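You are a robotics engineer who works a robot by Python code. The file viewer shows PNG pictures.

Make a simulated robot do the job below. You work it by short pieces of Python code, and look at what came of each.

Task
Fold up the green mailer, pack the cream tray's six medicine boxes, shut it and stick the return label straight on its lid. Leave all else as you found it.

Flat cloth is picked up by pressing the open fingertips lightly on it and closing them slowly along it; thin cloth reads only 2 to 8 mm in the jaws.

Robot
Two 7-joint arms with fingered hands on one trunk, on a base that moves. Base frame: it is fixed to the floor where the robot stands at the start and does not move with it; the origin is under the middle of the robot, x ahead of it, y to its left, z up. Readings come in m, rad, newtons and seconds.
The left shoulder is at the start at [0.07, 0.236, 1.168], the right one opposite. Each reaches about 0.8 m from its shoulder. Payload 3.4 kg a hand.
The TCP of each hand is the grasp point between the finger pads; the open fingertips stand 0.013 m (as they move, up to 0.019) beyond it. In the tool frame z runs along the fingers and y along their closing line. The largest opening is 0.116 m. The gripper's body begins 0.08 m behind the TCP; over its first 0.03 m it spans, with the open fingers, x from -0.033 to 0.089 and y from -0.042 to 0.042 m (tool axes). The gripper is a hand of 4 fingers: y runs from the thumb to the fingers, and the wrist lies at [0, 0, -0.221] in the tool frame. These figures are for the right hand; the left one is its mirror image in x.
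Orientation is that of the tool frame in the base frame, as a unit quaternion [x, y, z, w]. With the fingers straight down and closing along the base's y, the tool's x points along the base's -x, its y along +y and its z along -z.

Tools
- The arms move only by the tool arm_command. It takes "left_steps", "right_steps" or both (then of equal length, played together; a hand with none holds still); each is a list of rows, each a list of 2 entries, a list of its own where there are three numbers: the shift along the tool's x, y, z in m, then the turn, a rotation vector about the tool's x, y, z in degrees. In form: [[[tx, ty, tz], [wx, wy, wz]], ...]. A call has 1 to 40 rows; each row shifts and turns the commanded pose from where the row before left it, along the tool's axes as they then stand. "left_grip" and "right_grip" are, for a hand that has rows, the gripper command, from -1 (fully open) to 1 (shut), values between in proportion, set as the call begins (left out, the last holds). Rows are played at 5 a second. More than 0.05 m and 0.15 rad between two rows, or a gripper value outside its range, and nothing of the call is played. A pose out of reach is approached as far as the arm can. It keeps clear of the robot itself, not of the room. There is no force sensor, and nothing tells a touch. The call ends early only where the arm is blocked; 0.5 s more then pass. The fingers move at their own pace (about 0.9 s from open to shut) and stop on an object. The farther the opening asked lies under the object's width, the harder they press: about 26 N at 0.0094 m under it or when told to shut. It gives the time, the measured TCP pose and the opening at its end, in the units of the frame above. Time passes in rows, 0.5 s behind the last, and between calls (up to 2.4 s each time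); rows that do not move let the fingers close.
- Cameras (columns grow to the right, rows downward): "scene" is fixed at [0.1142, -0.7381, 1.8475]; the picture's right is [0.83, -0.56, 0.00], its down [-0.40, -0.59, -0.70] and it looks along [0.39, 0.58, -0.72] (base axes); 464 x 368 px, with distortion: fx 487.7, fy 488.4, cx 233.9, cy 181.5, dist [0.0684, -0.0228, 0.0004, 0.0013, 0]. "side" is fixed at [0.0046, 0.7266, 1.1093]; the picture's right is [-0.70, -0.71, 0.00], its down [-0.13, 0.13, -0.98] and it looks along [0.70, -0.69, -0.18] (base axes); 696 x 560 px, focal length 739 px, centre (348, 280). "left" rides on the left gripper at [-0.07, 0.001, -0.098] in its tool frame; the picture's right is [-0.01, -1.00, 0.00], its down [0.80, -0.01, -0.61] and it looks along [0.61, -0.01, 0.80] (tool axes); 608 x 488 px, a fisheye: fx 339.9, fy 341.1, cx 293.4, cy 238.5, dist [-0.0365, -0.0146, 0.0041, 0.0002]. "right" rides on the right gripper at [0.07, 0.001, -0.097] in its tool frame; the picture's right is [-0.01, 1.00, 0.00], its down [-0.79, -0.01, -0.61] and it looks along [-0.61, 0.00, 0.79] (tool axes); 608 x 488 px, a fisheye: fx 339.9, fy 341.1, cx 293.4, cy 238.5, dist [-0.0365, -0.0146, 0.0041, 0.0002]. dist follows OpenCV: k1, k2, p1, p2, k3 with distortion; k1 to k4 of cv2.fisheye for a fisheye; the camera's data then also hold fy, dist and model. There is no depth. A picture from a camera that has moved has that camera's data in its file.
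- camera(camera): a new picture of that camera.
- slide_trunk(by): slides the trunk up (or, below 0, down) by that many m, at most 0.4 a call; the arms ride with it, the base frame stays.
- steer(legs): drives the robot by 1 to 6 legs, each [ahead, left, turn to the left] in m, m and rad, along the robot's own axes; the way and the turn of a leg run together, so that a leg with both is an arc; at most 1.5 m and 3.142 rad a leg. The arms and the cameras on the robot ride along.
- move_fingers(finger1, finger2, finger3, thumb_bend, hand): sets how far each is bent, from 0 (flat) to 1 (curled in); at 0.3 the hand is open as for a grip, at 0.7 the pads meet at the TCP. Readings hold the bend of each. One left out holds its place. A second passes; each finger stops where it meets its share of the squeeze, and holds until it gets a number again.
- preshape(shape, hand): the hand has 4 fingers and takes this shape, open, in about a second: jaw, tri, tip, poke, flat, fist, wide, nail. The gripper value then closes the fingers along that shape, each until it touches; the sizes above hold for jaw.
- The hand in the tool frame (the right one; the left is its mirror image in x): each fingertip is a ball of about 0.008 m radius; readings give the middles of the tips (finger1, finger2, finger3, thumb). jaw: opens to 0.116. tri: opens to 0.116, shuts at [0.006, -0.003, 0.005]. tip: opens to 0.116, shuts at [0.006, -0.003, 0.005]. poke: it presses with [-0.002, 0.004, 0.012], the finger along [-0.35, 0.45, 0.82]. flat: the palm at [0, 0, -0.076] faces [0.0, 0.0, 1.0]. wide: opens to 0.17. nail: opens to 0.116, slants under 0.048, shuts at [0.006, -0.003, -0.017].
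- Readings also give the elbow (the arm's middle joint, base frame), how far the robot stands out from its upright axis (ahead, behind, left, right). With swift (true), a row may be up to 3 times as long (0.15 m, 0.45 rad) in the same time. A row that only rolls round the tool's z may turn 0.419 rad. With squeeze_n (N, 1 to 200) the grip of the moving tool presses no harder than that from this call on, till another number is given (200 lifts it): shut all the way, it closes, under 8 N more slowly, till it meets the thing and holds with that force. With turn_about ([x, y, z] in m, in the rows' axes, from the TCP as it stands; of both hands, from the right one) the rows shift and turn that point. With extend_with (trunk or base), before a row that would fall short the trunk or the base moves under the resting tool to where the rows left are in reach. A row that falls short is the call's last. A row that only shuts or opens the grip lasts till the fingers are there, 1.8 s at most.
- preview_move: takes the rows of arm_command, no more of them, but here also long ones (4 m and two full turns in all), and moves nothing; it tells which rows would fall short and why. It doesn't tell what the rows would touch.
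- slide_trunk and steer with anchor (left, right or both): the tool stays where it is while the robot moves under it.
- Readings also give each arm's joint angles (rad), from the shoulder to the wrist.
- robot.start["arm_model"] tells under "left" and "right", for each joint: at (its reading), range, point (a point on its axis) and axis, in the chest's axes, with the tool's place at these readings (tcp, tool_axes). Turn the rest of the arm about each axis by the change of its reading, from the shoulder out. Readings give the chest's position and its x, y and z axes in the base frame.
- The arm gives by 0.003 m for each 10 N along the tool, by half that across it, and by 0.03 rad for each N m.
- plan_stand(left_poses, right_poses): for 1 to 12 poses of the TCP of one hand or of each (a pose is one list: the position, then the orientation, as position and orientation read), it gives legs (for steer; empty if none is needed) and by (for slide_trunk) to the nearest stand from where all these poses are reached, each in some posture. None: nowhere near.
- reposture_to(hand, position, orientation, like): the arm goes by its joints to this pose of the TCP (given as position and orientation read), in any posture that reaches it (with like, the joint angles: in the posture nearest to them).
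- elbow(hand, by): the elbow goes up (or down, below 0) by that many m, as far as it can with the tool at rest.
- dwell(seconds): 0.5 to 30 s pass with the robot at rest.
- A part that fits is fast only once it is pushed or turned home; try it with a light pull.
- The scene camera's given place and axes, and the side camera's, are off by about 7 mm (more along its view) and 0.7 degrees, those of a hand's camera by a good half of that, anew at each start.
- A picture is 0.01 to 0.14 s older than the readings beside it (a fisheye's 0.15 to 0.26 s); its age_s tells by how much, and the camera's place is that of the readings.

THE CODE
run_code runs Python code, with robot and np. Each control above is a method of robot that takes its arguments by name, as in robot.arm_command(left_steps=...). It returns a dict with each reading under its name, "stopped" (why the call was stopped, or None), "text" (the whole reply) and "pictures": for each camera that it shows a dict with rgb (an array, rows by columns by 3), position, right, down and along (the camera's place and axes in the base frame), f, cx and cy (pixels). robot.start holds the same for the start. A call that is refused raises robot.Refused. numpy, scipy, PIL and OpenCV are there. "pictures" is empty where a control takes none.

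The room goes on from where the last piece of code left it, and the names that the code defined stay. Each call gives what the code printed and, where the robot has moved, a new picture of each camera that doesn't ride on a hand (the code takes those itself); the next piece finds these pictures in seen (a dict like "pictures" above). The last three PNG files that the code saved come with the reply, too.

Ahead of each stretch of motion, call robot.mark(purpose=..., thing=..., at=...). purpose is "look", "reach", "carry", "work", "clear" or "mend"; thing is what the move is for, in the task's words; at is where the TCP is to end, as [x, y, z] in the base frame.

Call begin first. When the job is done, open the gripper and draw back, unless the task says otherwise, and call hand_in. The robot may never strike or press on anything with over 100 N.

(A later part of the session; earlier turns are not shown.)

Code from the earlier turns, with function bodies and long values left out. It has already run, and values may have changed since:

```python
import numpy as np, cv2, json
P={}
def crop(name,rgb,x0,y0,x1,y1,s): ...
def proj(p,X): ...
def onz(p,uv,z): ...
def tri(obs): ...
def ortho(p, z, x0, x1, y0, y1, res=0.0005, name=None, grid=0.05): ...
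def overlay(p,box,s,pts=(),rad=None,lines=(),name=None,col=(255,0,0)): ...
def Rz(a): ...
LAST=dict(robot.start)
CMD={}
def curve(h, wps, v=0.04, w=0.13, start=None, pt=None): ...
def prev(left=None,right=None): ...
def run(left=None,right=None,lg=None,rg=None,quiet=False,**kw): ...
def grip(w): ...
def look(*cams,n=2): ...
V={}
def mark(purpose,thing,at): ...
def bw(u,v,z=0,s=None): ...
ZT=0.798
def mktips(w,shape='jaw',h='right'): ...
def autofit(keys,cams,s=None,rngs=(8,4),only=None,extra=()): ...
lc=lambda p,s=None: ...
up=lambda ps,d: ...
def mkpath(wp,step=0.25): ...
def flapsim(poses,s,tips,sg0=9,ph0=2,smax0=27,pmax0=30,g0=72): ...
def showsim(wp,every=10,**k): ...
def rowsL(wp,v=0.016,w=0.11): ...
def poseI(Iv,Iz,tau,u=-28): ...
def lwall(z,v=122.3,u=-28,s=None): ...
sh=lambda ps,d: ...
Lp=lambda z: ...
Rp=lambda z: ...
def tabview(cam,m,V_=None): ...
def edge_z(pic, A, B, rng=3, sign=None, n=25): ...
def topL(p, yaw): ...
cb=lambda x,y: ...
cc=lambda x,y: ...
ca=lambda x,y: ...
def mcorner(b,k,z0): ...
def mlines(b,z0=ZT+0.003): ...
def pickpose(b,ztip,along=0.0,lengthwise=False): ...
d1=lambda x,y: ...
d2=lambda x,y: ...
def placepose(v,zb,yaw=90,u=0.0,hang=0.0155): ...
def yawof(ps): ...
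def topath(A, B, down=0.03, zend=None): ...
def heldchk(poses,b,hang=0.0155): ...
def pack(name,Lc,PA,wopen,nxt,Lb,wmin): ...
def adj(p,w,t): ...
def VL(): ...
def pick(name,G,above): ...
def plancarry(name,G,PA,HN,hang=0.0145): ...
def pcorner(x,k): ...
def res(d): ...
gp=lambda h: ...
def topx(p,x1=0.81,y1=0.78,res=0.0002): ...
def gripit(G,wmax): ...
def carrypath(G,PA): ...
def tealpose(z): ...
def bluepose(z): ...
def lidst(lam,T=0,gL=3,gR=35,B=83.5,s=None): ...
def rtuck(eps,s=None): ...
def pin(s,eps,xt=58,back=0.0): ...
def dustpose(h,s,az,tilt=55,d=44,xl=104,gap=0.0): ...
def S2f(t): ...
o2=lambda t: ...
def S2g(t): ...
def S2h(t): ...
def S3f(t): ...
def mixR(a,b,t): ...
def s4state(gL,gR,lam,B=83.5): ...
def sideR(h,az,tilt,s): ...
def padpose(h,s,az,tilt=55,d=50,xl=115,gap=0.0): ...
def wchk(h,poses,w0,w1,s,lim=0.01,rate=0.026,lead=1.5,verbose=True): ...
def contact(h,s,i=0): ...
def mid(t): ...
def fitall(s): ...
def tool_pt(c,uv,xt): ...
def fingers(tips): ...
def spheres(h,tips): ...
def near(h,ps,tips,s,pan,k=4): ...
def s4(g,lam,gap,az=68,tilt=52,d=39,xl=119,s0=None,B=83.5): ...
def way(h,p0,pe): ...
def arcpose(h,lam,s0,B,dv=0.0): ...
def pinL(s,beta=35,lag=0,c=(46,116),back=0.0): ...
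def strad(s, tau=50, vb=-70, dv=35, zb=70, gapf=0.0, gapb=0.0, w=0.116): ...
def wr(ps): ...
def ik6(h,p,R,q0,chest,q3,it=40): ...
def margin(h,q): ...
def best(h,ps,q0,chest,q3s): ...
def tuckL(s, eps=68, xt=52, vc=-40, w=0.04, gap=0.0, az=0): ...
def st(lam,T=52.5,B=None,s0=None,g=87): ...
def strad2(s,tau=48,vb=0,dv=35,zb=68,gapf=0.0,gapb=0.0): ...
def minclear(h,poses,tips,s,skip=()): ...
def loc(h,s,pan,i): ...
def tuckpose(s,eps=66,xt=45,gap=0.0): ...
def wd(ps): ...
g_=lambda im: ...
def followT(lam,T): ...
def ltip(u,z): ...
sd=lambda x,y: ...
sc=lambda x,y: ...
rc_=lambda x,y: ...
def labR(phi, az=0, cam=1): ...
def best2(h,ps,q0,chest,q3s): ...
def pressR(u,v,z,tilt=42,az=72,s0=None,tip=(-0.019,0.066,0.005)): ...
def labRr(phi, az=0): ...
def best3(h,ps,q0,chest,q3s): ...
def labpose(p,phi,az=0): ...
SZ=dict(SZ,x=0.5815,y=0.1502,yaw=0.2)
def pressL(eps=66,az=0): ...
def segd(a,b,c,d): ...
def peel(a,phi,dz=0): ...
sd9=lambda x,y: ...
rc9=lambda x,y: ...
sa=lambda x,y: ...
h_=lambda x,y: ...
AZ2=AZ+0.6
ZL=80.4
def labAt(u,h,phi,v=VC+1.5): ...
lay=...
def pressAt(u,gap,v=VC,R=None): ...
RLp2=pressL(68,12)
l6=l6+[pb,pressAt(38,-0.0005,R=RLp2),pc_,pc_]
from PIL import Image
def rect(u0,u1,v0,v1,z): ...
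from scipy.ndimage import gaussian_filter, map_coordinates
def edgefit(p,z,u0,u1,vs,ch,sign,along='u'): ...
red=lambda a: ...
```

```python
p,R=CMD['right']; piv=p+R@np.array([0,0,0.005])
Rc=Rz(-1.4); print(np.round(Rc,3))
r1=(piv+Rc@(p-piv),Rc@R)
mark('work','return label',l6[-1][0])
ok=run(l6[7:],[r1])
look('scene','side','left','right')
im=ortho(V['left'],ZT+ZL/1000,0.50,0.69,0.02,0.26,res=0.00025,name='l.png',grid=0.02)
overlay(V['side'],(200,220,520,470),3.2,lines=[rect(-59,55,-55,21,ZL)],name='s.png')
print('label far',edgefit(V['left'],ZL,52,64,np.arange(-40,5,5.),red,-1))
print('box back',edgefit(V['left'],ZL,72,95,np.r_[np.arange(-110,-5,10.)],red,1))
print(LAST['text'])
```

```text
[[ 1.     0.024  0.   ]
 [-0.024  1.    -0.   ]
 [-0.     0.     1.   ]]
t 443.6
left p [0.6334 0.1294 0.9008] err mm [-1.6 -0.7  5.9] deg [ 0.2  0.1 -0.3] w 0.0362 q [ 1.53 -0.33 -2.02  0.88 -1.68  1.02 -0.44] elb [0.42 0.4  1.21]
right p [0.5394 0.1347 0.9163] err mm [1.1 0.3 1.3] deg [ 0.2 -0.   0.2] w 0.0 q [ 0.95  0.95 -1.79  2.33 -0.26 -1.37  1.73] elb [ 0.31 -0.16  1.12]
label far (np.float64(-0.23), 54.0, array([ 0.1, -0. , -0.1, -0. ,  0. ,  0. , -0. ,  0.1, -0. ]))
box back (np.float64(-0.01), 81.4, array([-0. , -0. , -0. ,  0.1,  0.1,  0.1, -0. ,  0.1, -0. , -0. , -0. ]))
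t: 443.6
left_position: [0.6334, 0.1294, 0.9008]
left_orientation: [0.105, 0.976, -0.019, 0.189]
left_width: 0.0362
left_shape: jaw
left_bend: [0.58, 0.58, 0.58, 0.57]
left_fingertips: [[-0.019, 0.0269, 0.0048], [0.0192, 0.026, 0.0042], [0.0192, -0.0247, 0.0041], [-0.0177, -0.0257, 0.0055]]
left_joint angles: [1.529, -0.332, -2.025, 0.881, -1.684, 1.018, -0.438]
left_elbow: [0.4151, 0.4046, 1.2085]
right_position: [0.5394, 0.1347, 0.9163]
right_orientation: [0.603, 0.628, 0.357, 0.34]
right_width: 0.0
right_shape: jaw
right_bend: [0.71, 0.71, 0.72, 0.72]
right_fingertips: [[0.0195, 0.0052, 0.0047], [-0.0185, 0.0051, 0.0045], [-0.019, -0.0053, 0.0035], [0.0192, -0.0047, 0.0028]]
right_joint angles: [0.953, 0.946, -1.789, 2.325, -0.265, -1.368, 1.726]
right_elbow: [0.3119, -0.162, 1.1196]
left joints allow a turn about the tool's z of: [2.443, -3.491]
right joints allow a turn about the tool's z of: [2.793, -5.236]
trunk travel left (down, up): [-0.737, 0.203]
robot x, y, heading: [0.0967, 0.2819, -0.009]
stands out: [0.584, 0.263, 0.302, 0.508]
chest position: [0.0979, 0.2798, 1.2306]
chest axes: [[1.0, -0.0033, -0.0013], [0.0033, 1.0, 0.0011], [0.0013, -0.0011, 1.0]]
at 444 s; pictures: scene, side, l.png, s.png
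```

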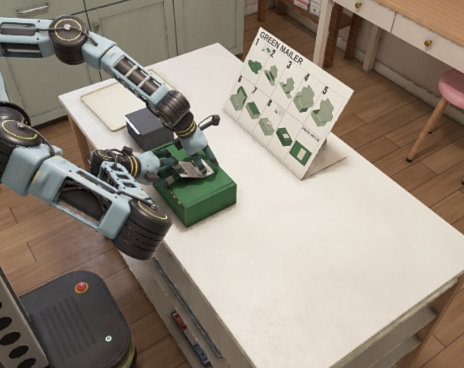

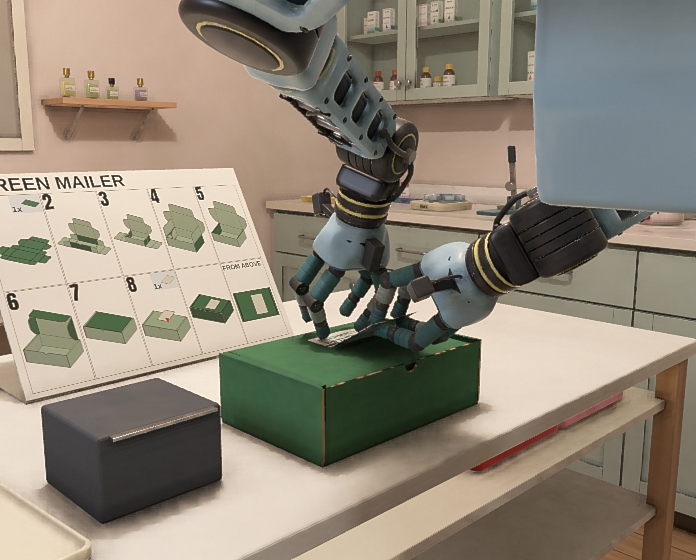

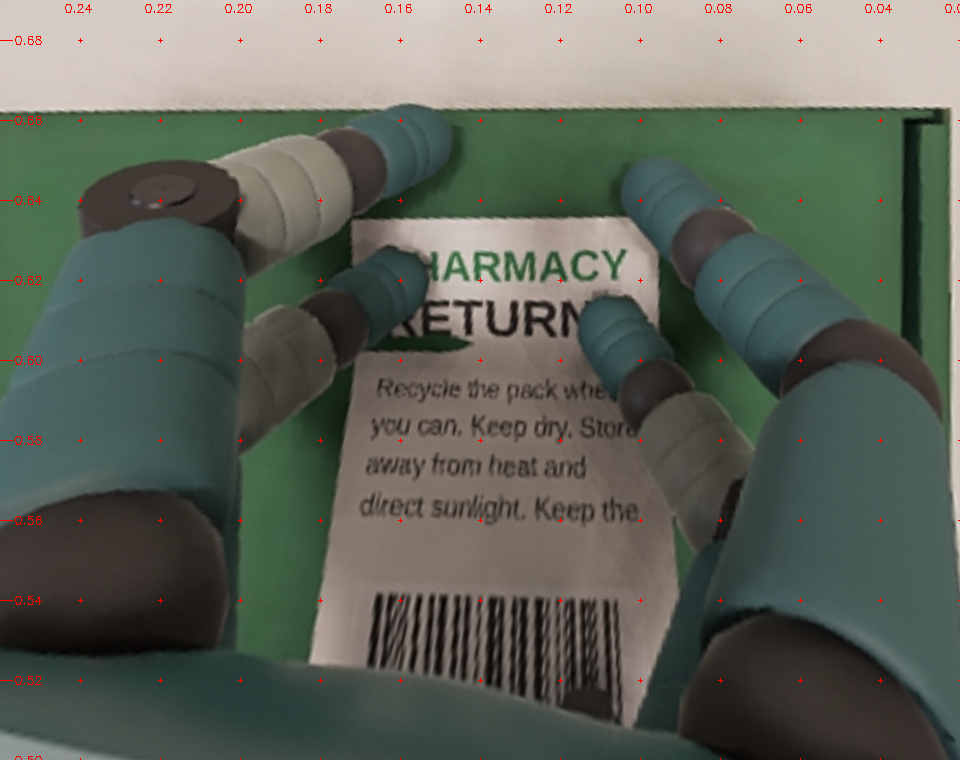

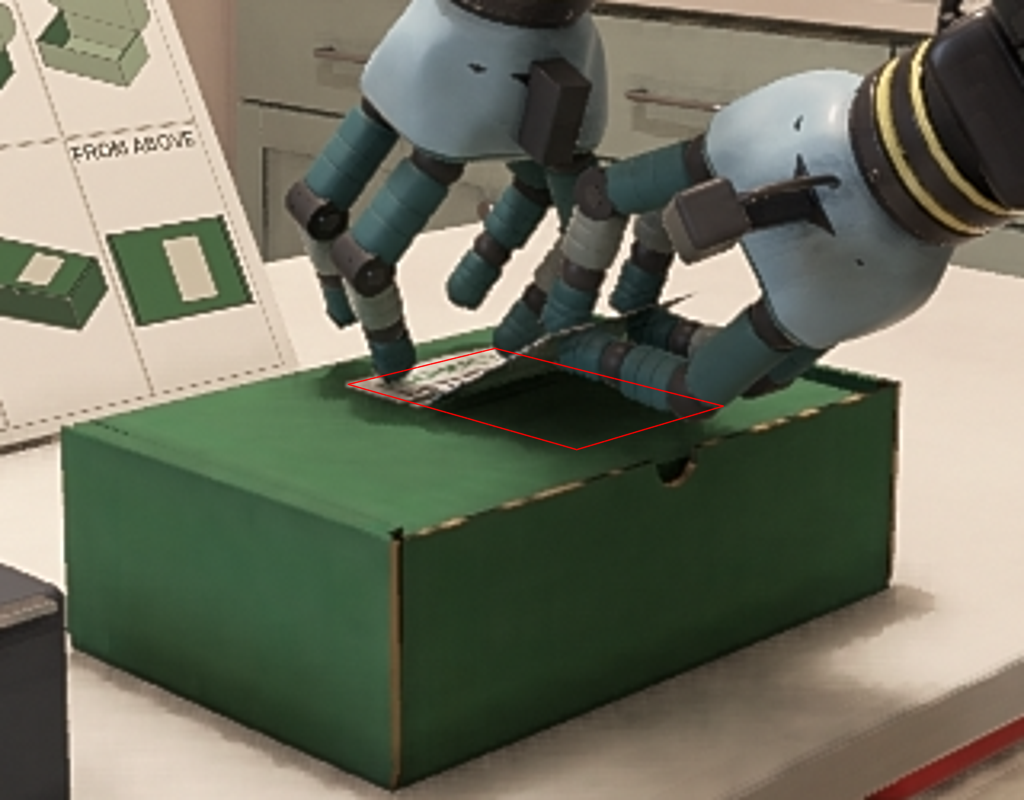

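```python
p,R=CMD['right']
out=[(p,R),(p-0.008*R[:,2],R),(p-0.025*R[:,2],R)]
print(lc(out[-1][0],SZ))
# the way on, to the right
def RR(az,phi): return labRr(phi,az)
away=curve('right',[((0.520,0.075,0.938),RR(12,30)),((0.535,-0.06,0.965),RR(18,28))],v=0.035,w=0.12,start=out[-1])
print(len(away)); prev(None,out+away)
tO=mktips(0.012) if 'mktips' in globals() else None
```

```text
[-64.7 -16.4 129.9]
6
every row is in reach
at 444 s; pictures: scene, side
```

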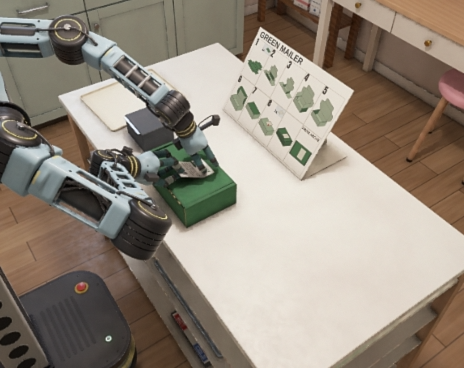

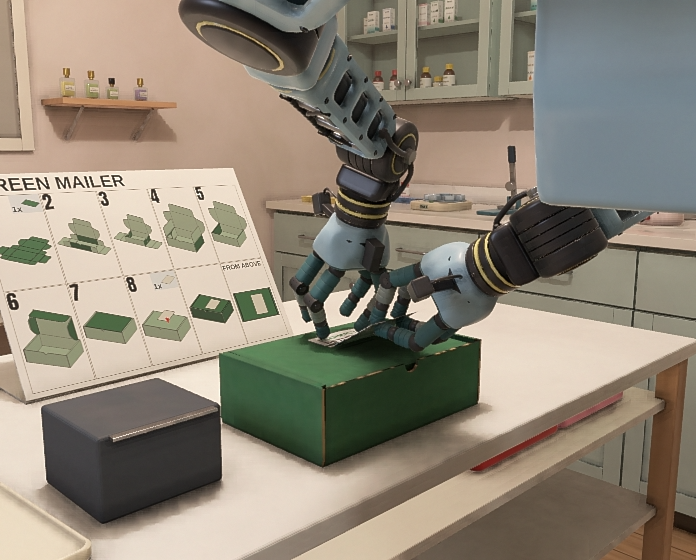

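```python
print(minclear('right',out+away,mktips(0.011),SZ))
mark('clear','return label',out[-1][0])
ok=run(None,out,rg=grip(0.011),squeeze_n=200)
look('scene','side','left','right')
im=ortho(V['left'],ZT+ZL/1000,0.50,0.69,0.02,0.26,res=0.00025,name='l.png',grid=0.02)
overlay(V['side'],(200,220,520,470),3.2,lines=[rect(-59,55,-55,21,ZL)],name='s.png')
Image.fromarray(P['right']['rgb']).save('r.png')
```

```text
[5.1, 11.4, 22.8, 27.1, 31.6, 38.6, 45.3, 63.3, 88.4]
t 445.5
right p [0.5179 0.1342 0.9272] err mm [ 1.   0.6 -0.7] deg [ 0.  -0.2  0.2] w 0.0065 q [ 0.96  0.97 -1.82  2.4  -0.29 -1.43  1.72] elb [ 0.31 -0.16  1.12]
at 445 s; pictures: scene, side, l.png, s.png, r.png
```

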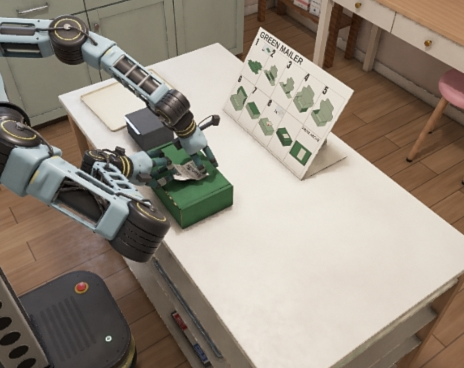

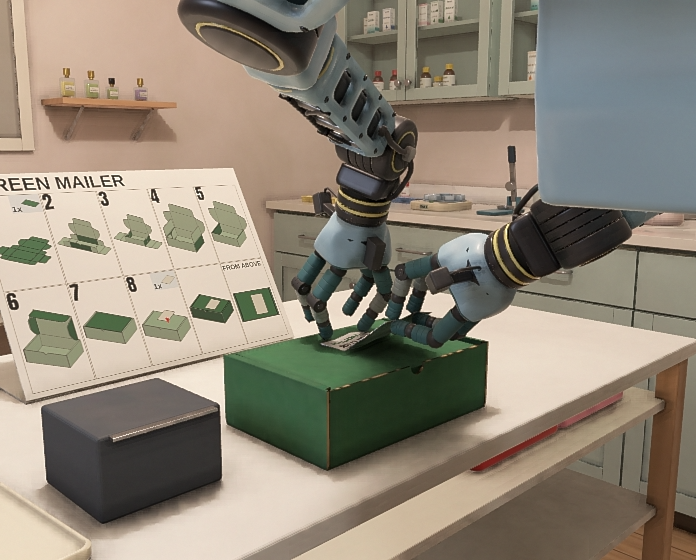

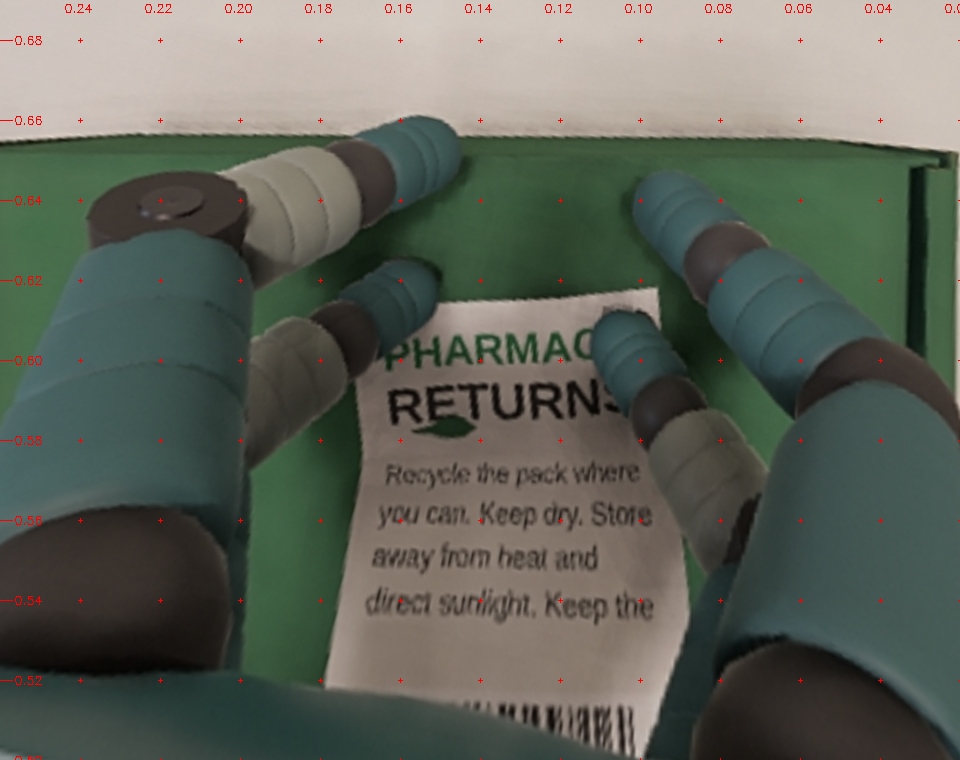

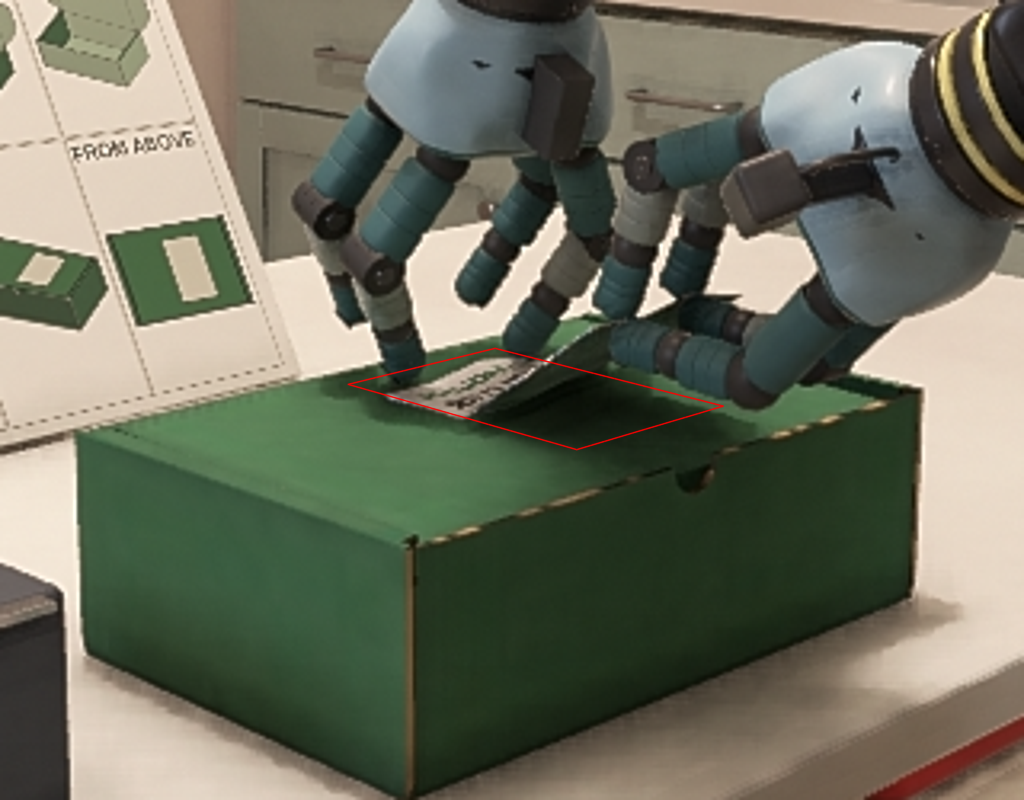

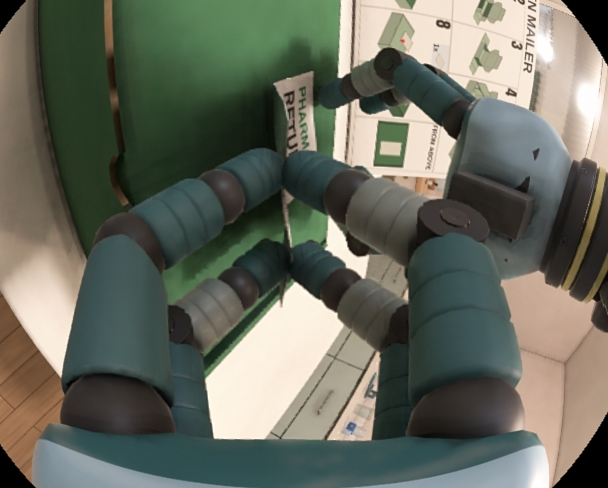

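```python
print(LAST['text'])
look('scene','side','left','right',n=3)
crop('r.png',g_(P['right']['rgb']) if True else None,200,40,400,320,3.6)
crop('s.png',g_(P['side']['rgb']),280,270,480,390,5.5)
Image.fromarray(g_(P['left']['rgb'])).resize((1216,976),Image.BICUBIC).save('l.png')
```

```text
t: 445.5
left_position: [0.6319, 0.1277, 0.9012]
left_orientation: [0.104, 0.977, -0.025, 0.184]
left_width: 0.0354
left_shape: jaw
left_bend: [0.58, 0.58, 0.58, 0.57]
left_fingertips: [[-0.019, 0.0269, 0.0048], [0.0193, 0.0247, 0.0043], [0.0187, -0.0261, 0.0052], [-0.0177, -0.0257, 0.0055]]
left_joint angles: [1.529, -0.326, -2.012, 0.885, -1.672, 1.016, -0.45]
left_elbow: [0.4173, 0.403, 1.2065]
right_position: [0.5179, 0.1342, 0.9272]
right_orientation: [0.602, 0.628, 0.357, 0.342]
right_width: 0.0065
right_shape: jaw
right_bend: [0.72, 0.71, 0.7, 0.67]
right_fingertips: [[0.0188, 0.0039, 0.0019], [-0.0195, 0.0065, 0.0031], [-0.0197, -0.0089, 0.0045], [0.0192, -0.0115, 0.0042]]
right_joint angles: [0.956, 0.97, -1.817, 2.403, -0.286, -1.426, 1.723]
right_elbow: [0.306, -0.1644, 1.1218]
right joints allow a turn about the tool's z of: [2.793, -5.236]
trunk travel left (down, up): [-0.737, 0.203]
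robot x, y, heading: [0.0967, 0.2819, -0.009]
stands out: [0.583, 0.263, 0.301, 0.514]
chest position: [0.0962, 0.2794, 1.2302]
chest axes: [[1.0, -0.0035, -0.0007], [0.0035, 1.0, 0.0012], [0.0007, -0.0012, 1.0]]
at 445 s; pictures: r.png, s.png, l.png
```

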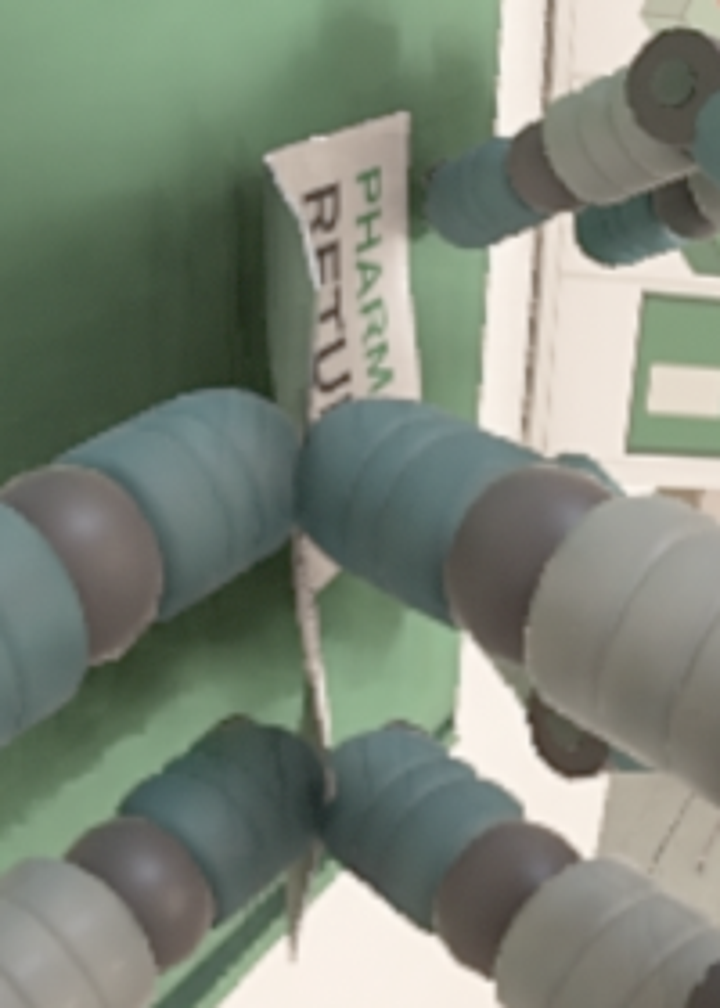

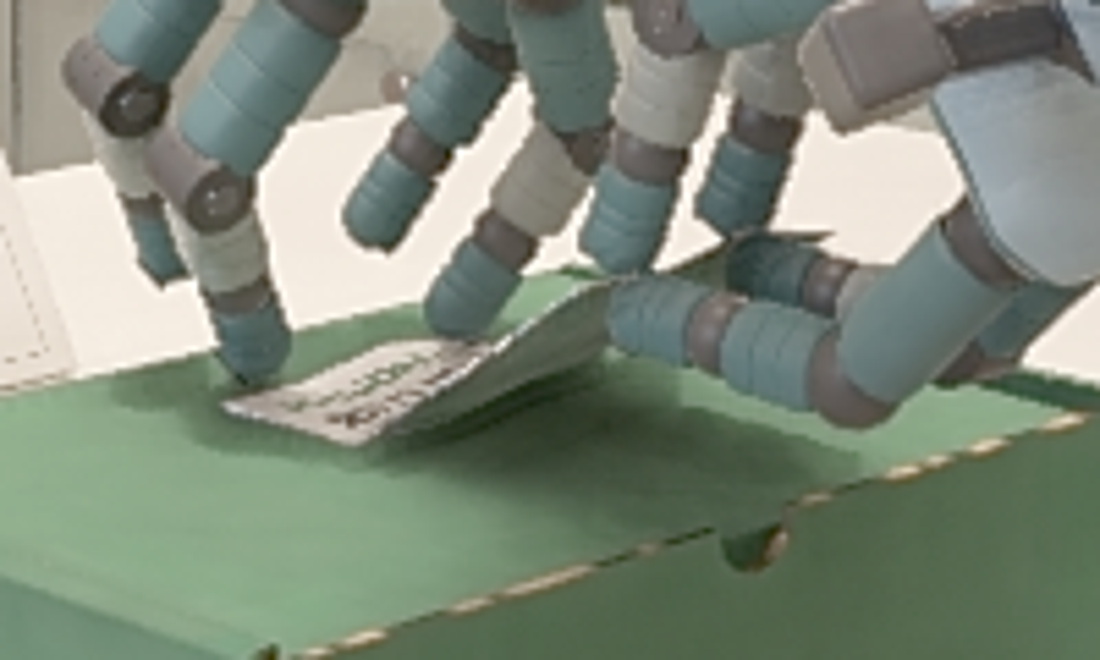

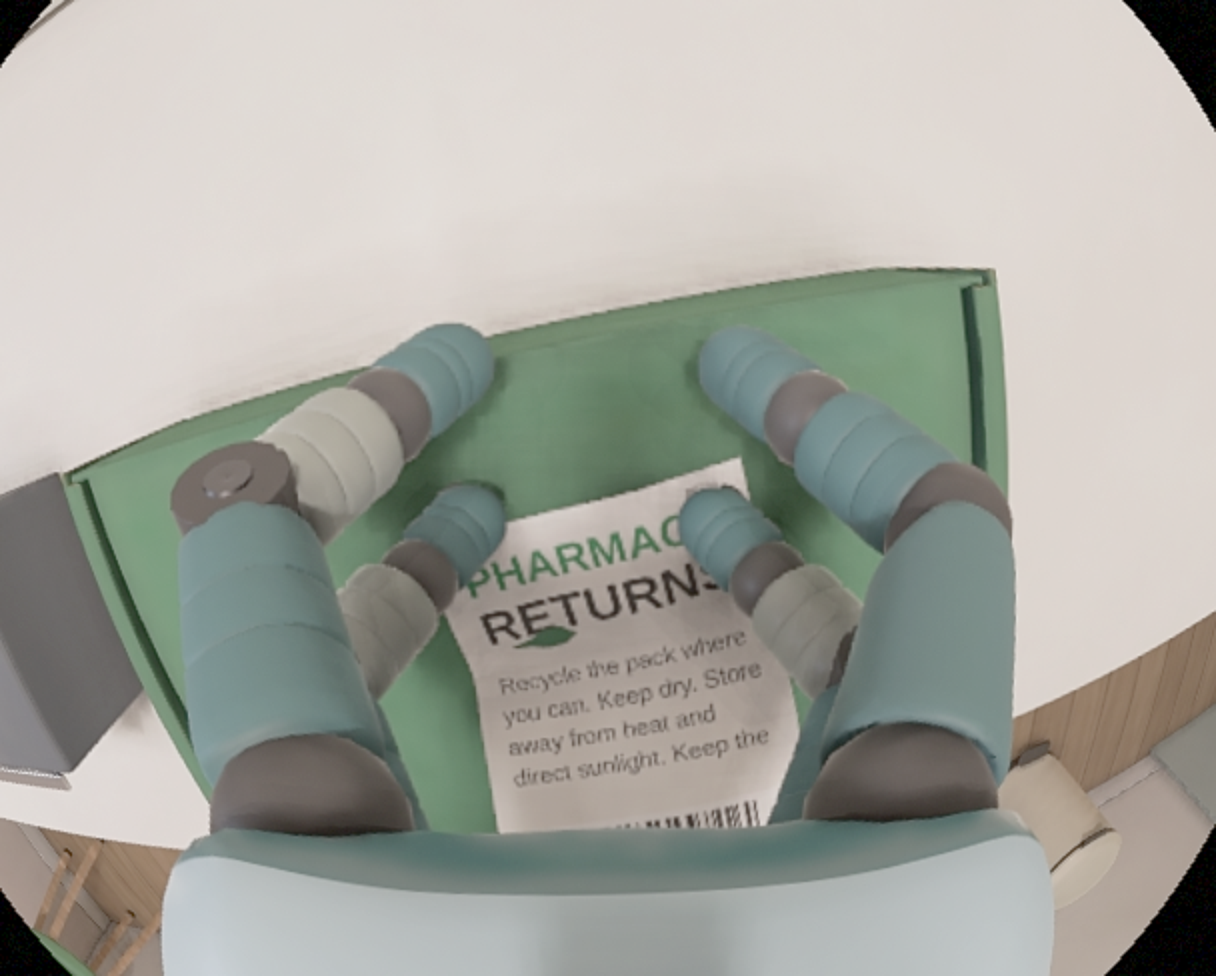

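```python
A=tri([(V['side'],(280+222/5.5,270+408/5.5)),(V['right'],(200+408/3.6,40+113/3.6))]); print('far-left',A)
B=tri([(V['side'],(280+355/5.5,270+445/5.5)),(V['right'],(200+265/3.6,40+155/3.6))]); print('crease-left',B)
print('far-right onz',onz(V['left'],(741/2,459/2),ZT+ZL/1000))
crop('l.png',g_(P['left']['rgb']),190,200,430,430,4.2)
crop('sc.png',g_(P['scene']['rgb']),140,130,250,235,9)
```

```text
far-left (array([0.6163, 0.1709, 0.8772]), [array([-0.2, -0.3]), array([-0.7,  0.1])])
crease-left (array([0.5782, 0.1684, 0.8758]), [array([0.3, 0.4]), array([ 1.1, -0.3])])
far-right onz [[0.6175 0.0954 0.8784]]
at 445 s; pictures: l.png, sc.png
```

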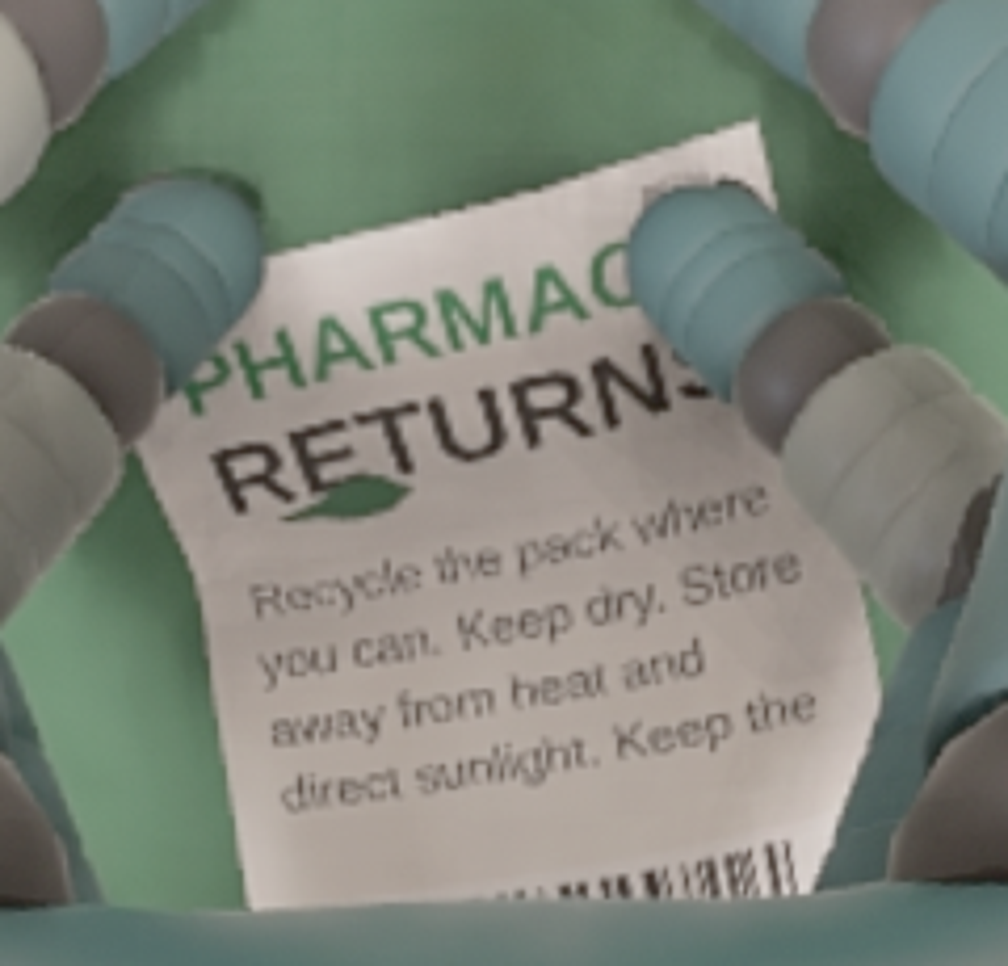

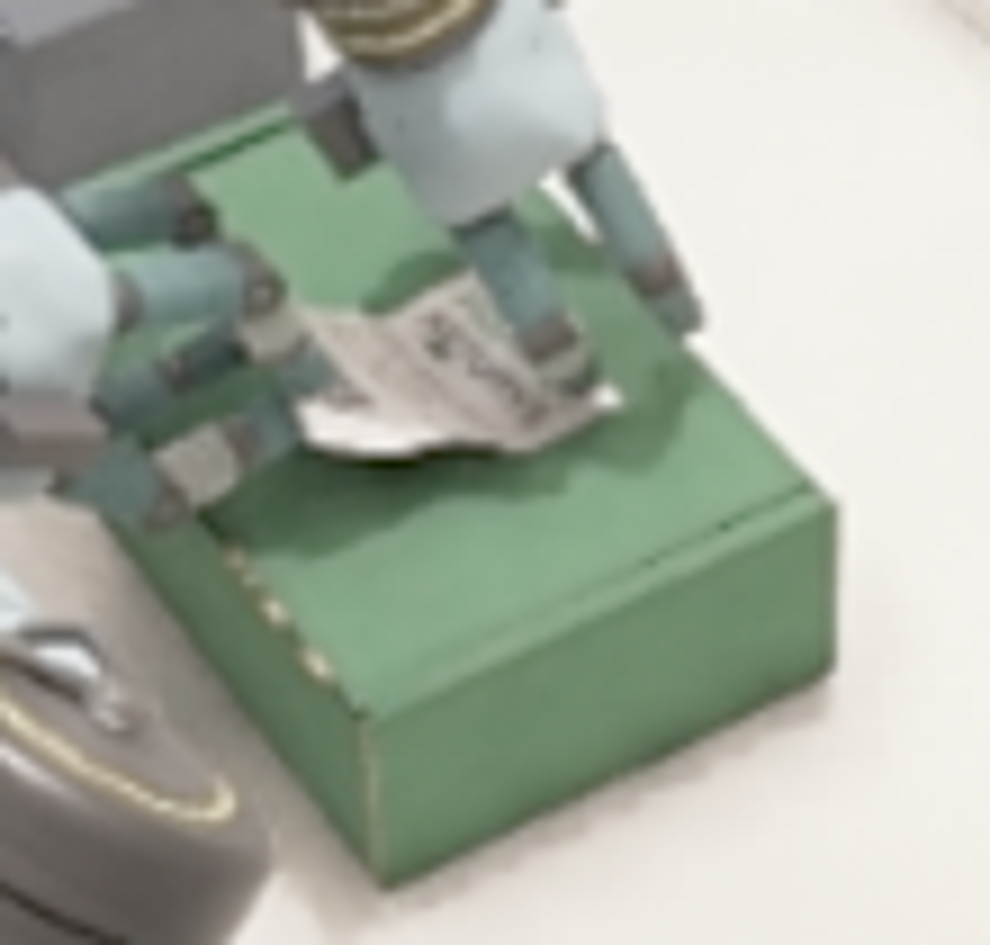

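```python
SZ1=autofit(['x','y','yaw'],['side','scene'],dict(SZ,x=SZ['x']-0.010),only=['F','B','SL','SR','L'])
p,R=CMD['left']
upL=[(p+np.array([0,0,0.008]),R),(p+np.array([0,0,0.018]),R)]
mark('mend','return label',upL[-1][0])
ok=run(upL,None)
look('scene','side','left','right',n=3)
print(LAST['right_fingertips'],LAST['right_position'])
SZ2=autofit(['x','y','yaw'],['side','scene'],SZ1,only=['F','B','SL','SR','L'])
im=ortho(V['left'],ZT+ZL/1000,0.50,0.69,0.02,0.26,res=0.00025,name='l.png',grid=0.02)
crop('r.png',g_(P['right']['rgb']),200,40,400,320,3.6)
crop('s.png',g_(P['side']['rgb']),280,270,480,390,5.5)
```

```text
['side', 'scene'] 144 {'x': 0.571, 'y': 0.1522, 'yaw': -1.4}
t 446.5
left p [0.6339 0.1301 0.914 ] err mm [-1.1  0.   1.1] deg [-0.  -0.   0.1] w 0.0355 q [ 1.56 -0.32 -2.01  0.92 -1.68  1.03 -0.43] elb [0.42 0.4  1.22]
[[0.0189, 0.01, 0.0038], [-0.0192, 0.0099, 0.0041], [-0.0193, -0.0117, 0.0039], [0.018, -0.0121, 0.0042]] [0.5175, 0.1349, 0.9284]
['side', 'scene'] 148 {'x': 0.5707, 'y': 0.1528, 'yaw': -1.6}
at 447 s; pictures: scene, side, l.png, r.png, s.png
```

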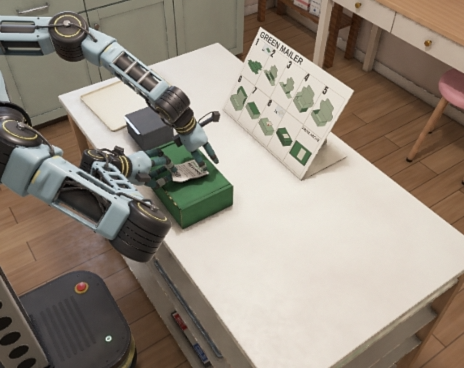

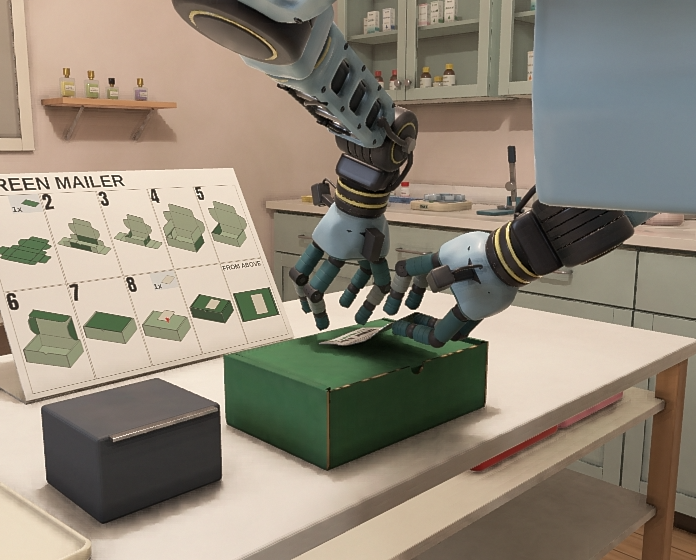

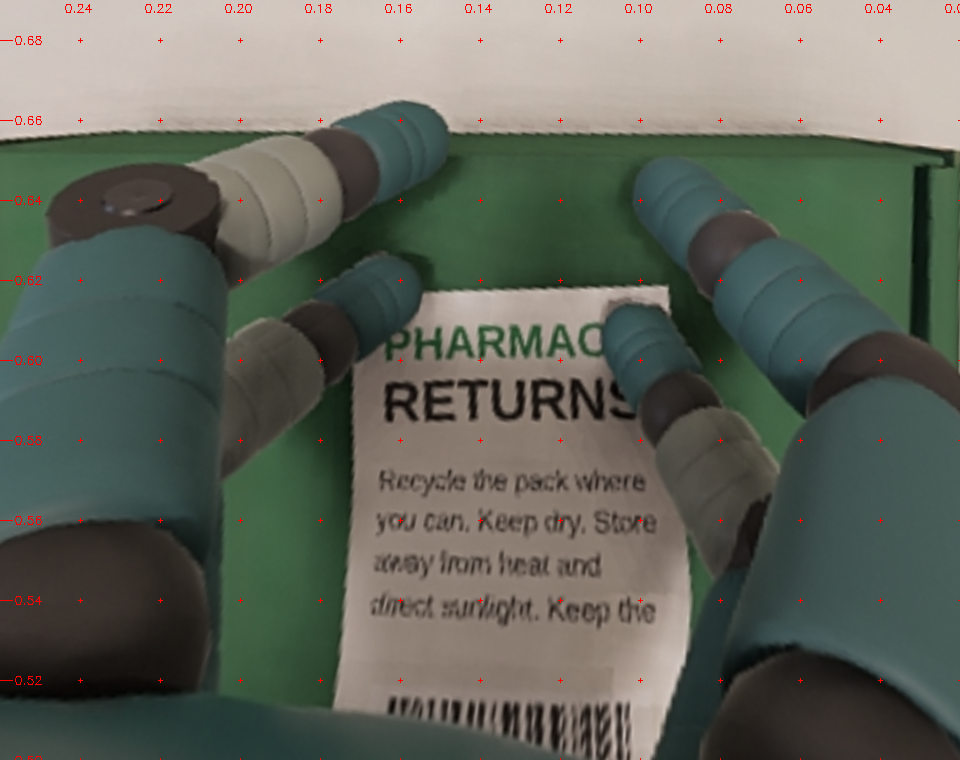

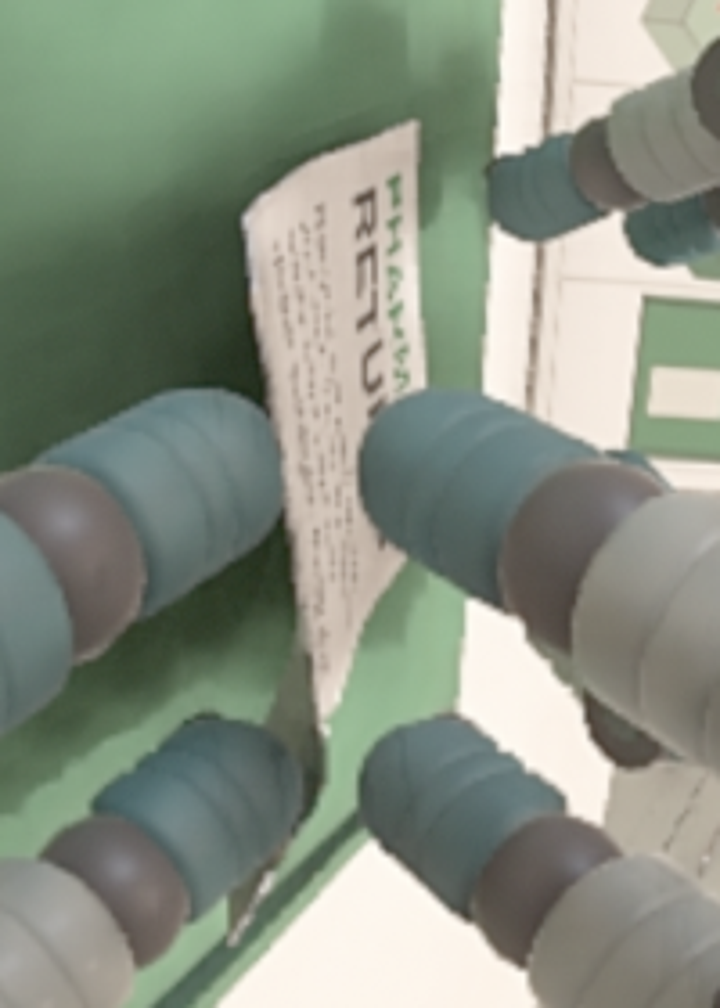

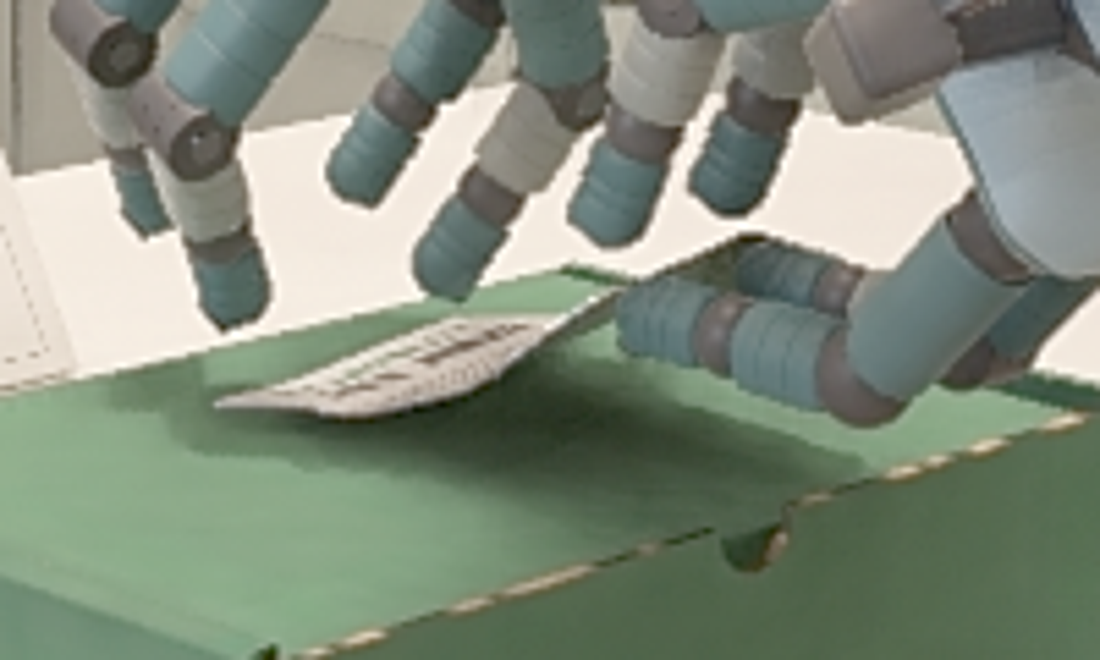

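```python
r=robot.camera(camera='right'); print([k for k in r.keys()]); print(r['text'][:900])
print(LAST['right_width'],LAST['right_bend'])
look('scene','side','left','right',n=4)
crop('r.png',g_(P['right']['rgb']),230,130,370,320,5.5)
crop('s.png',g_(P['side']['rgb']),360,295,450,355,11)
crop('sc.png',g_(P['scene']['rgb']),155,145,220,195,15)
```

```text
['stopped', 'text', 'taken', 'pictures']
taken
0.0095 [0.69, 0.69, 0.68, 0.66]
at 447 s; pictures: r.png, s.png, sc.png
```

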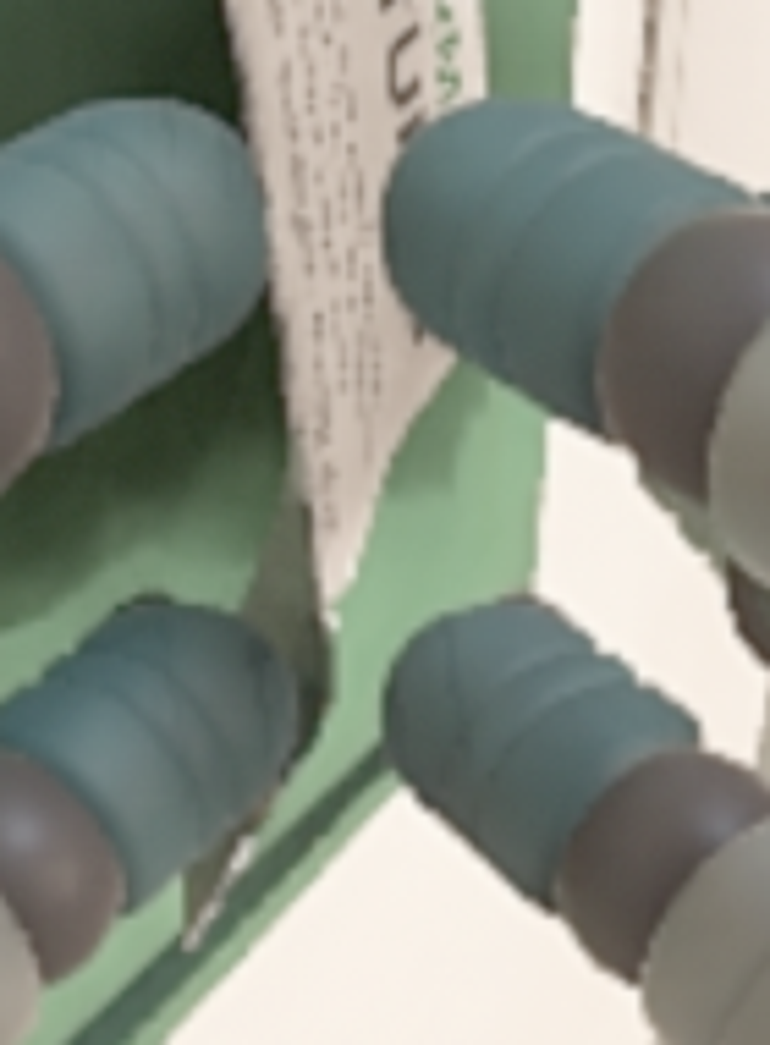

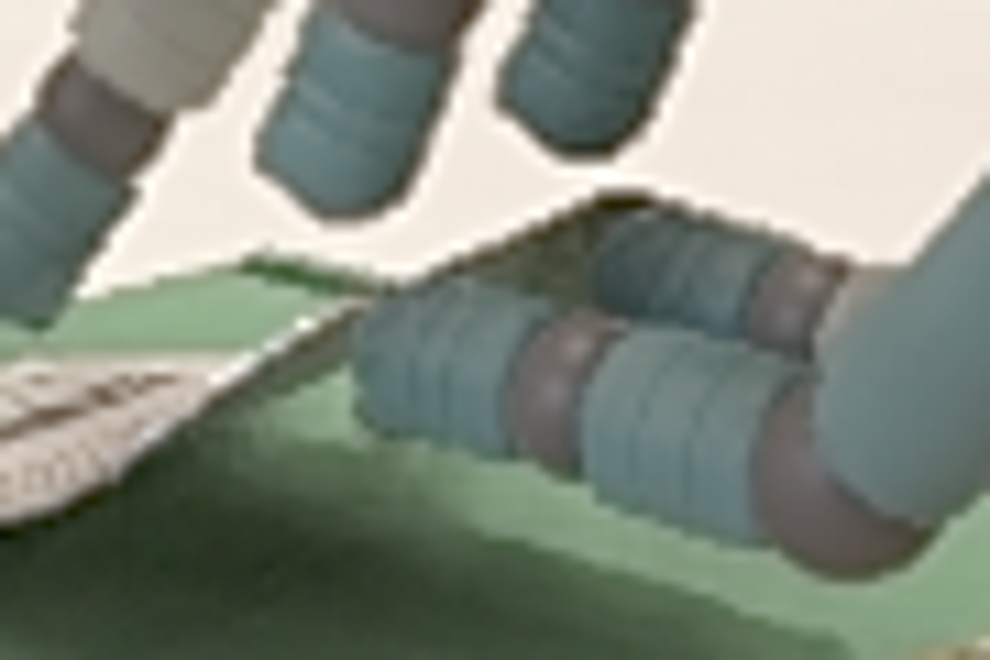

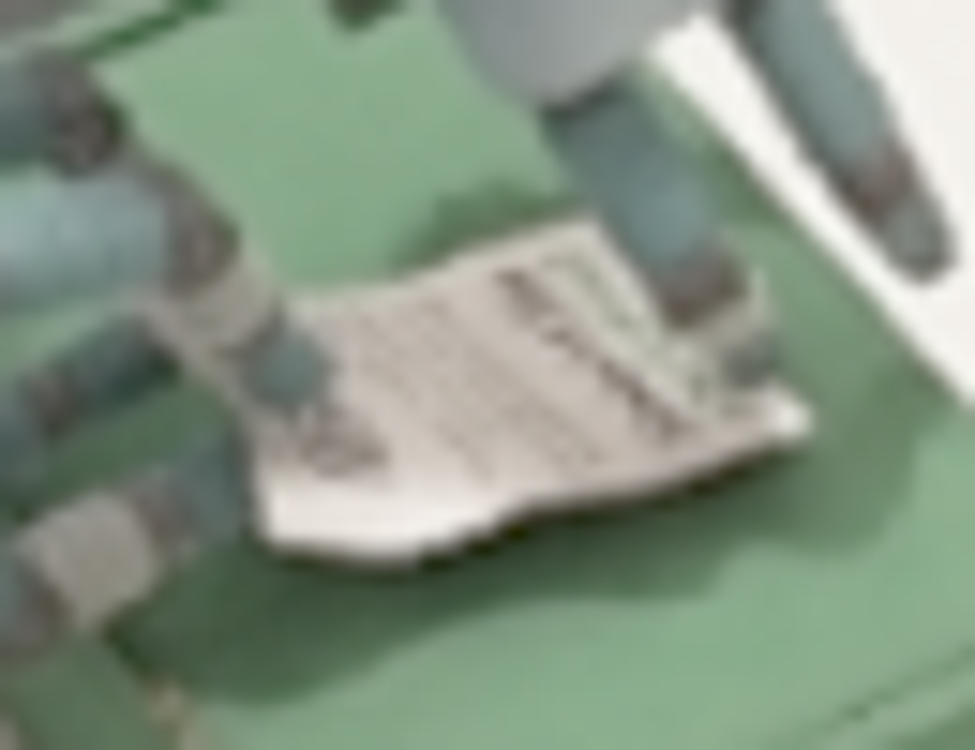

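```python
crop('l.png',g_(P['left']['rgb']),190,200,430,430,4.2)
crop('s.png',g_(P['side']['rgb']),310,310,400,360,11)
crop('r.png',g_(P['right']['rgb']),255,60,345,160,9)
```

```text
at 447 s; pictures: l.png, s.png, r.png
```

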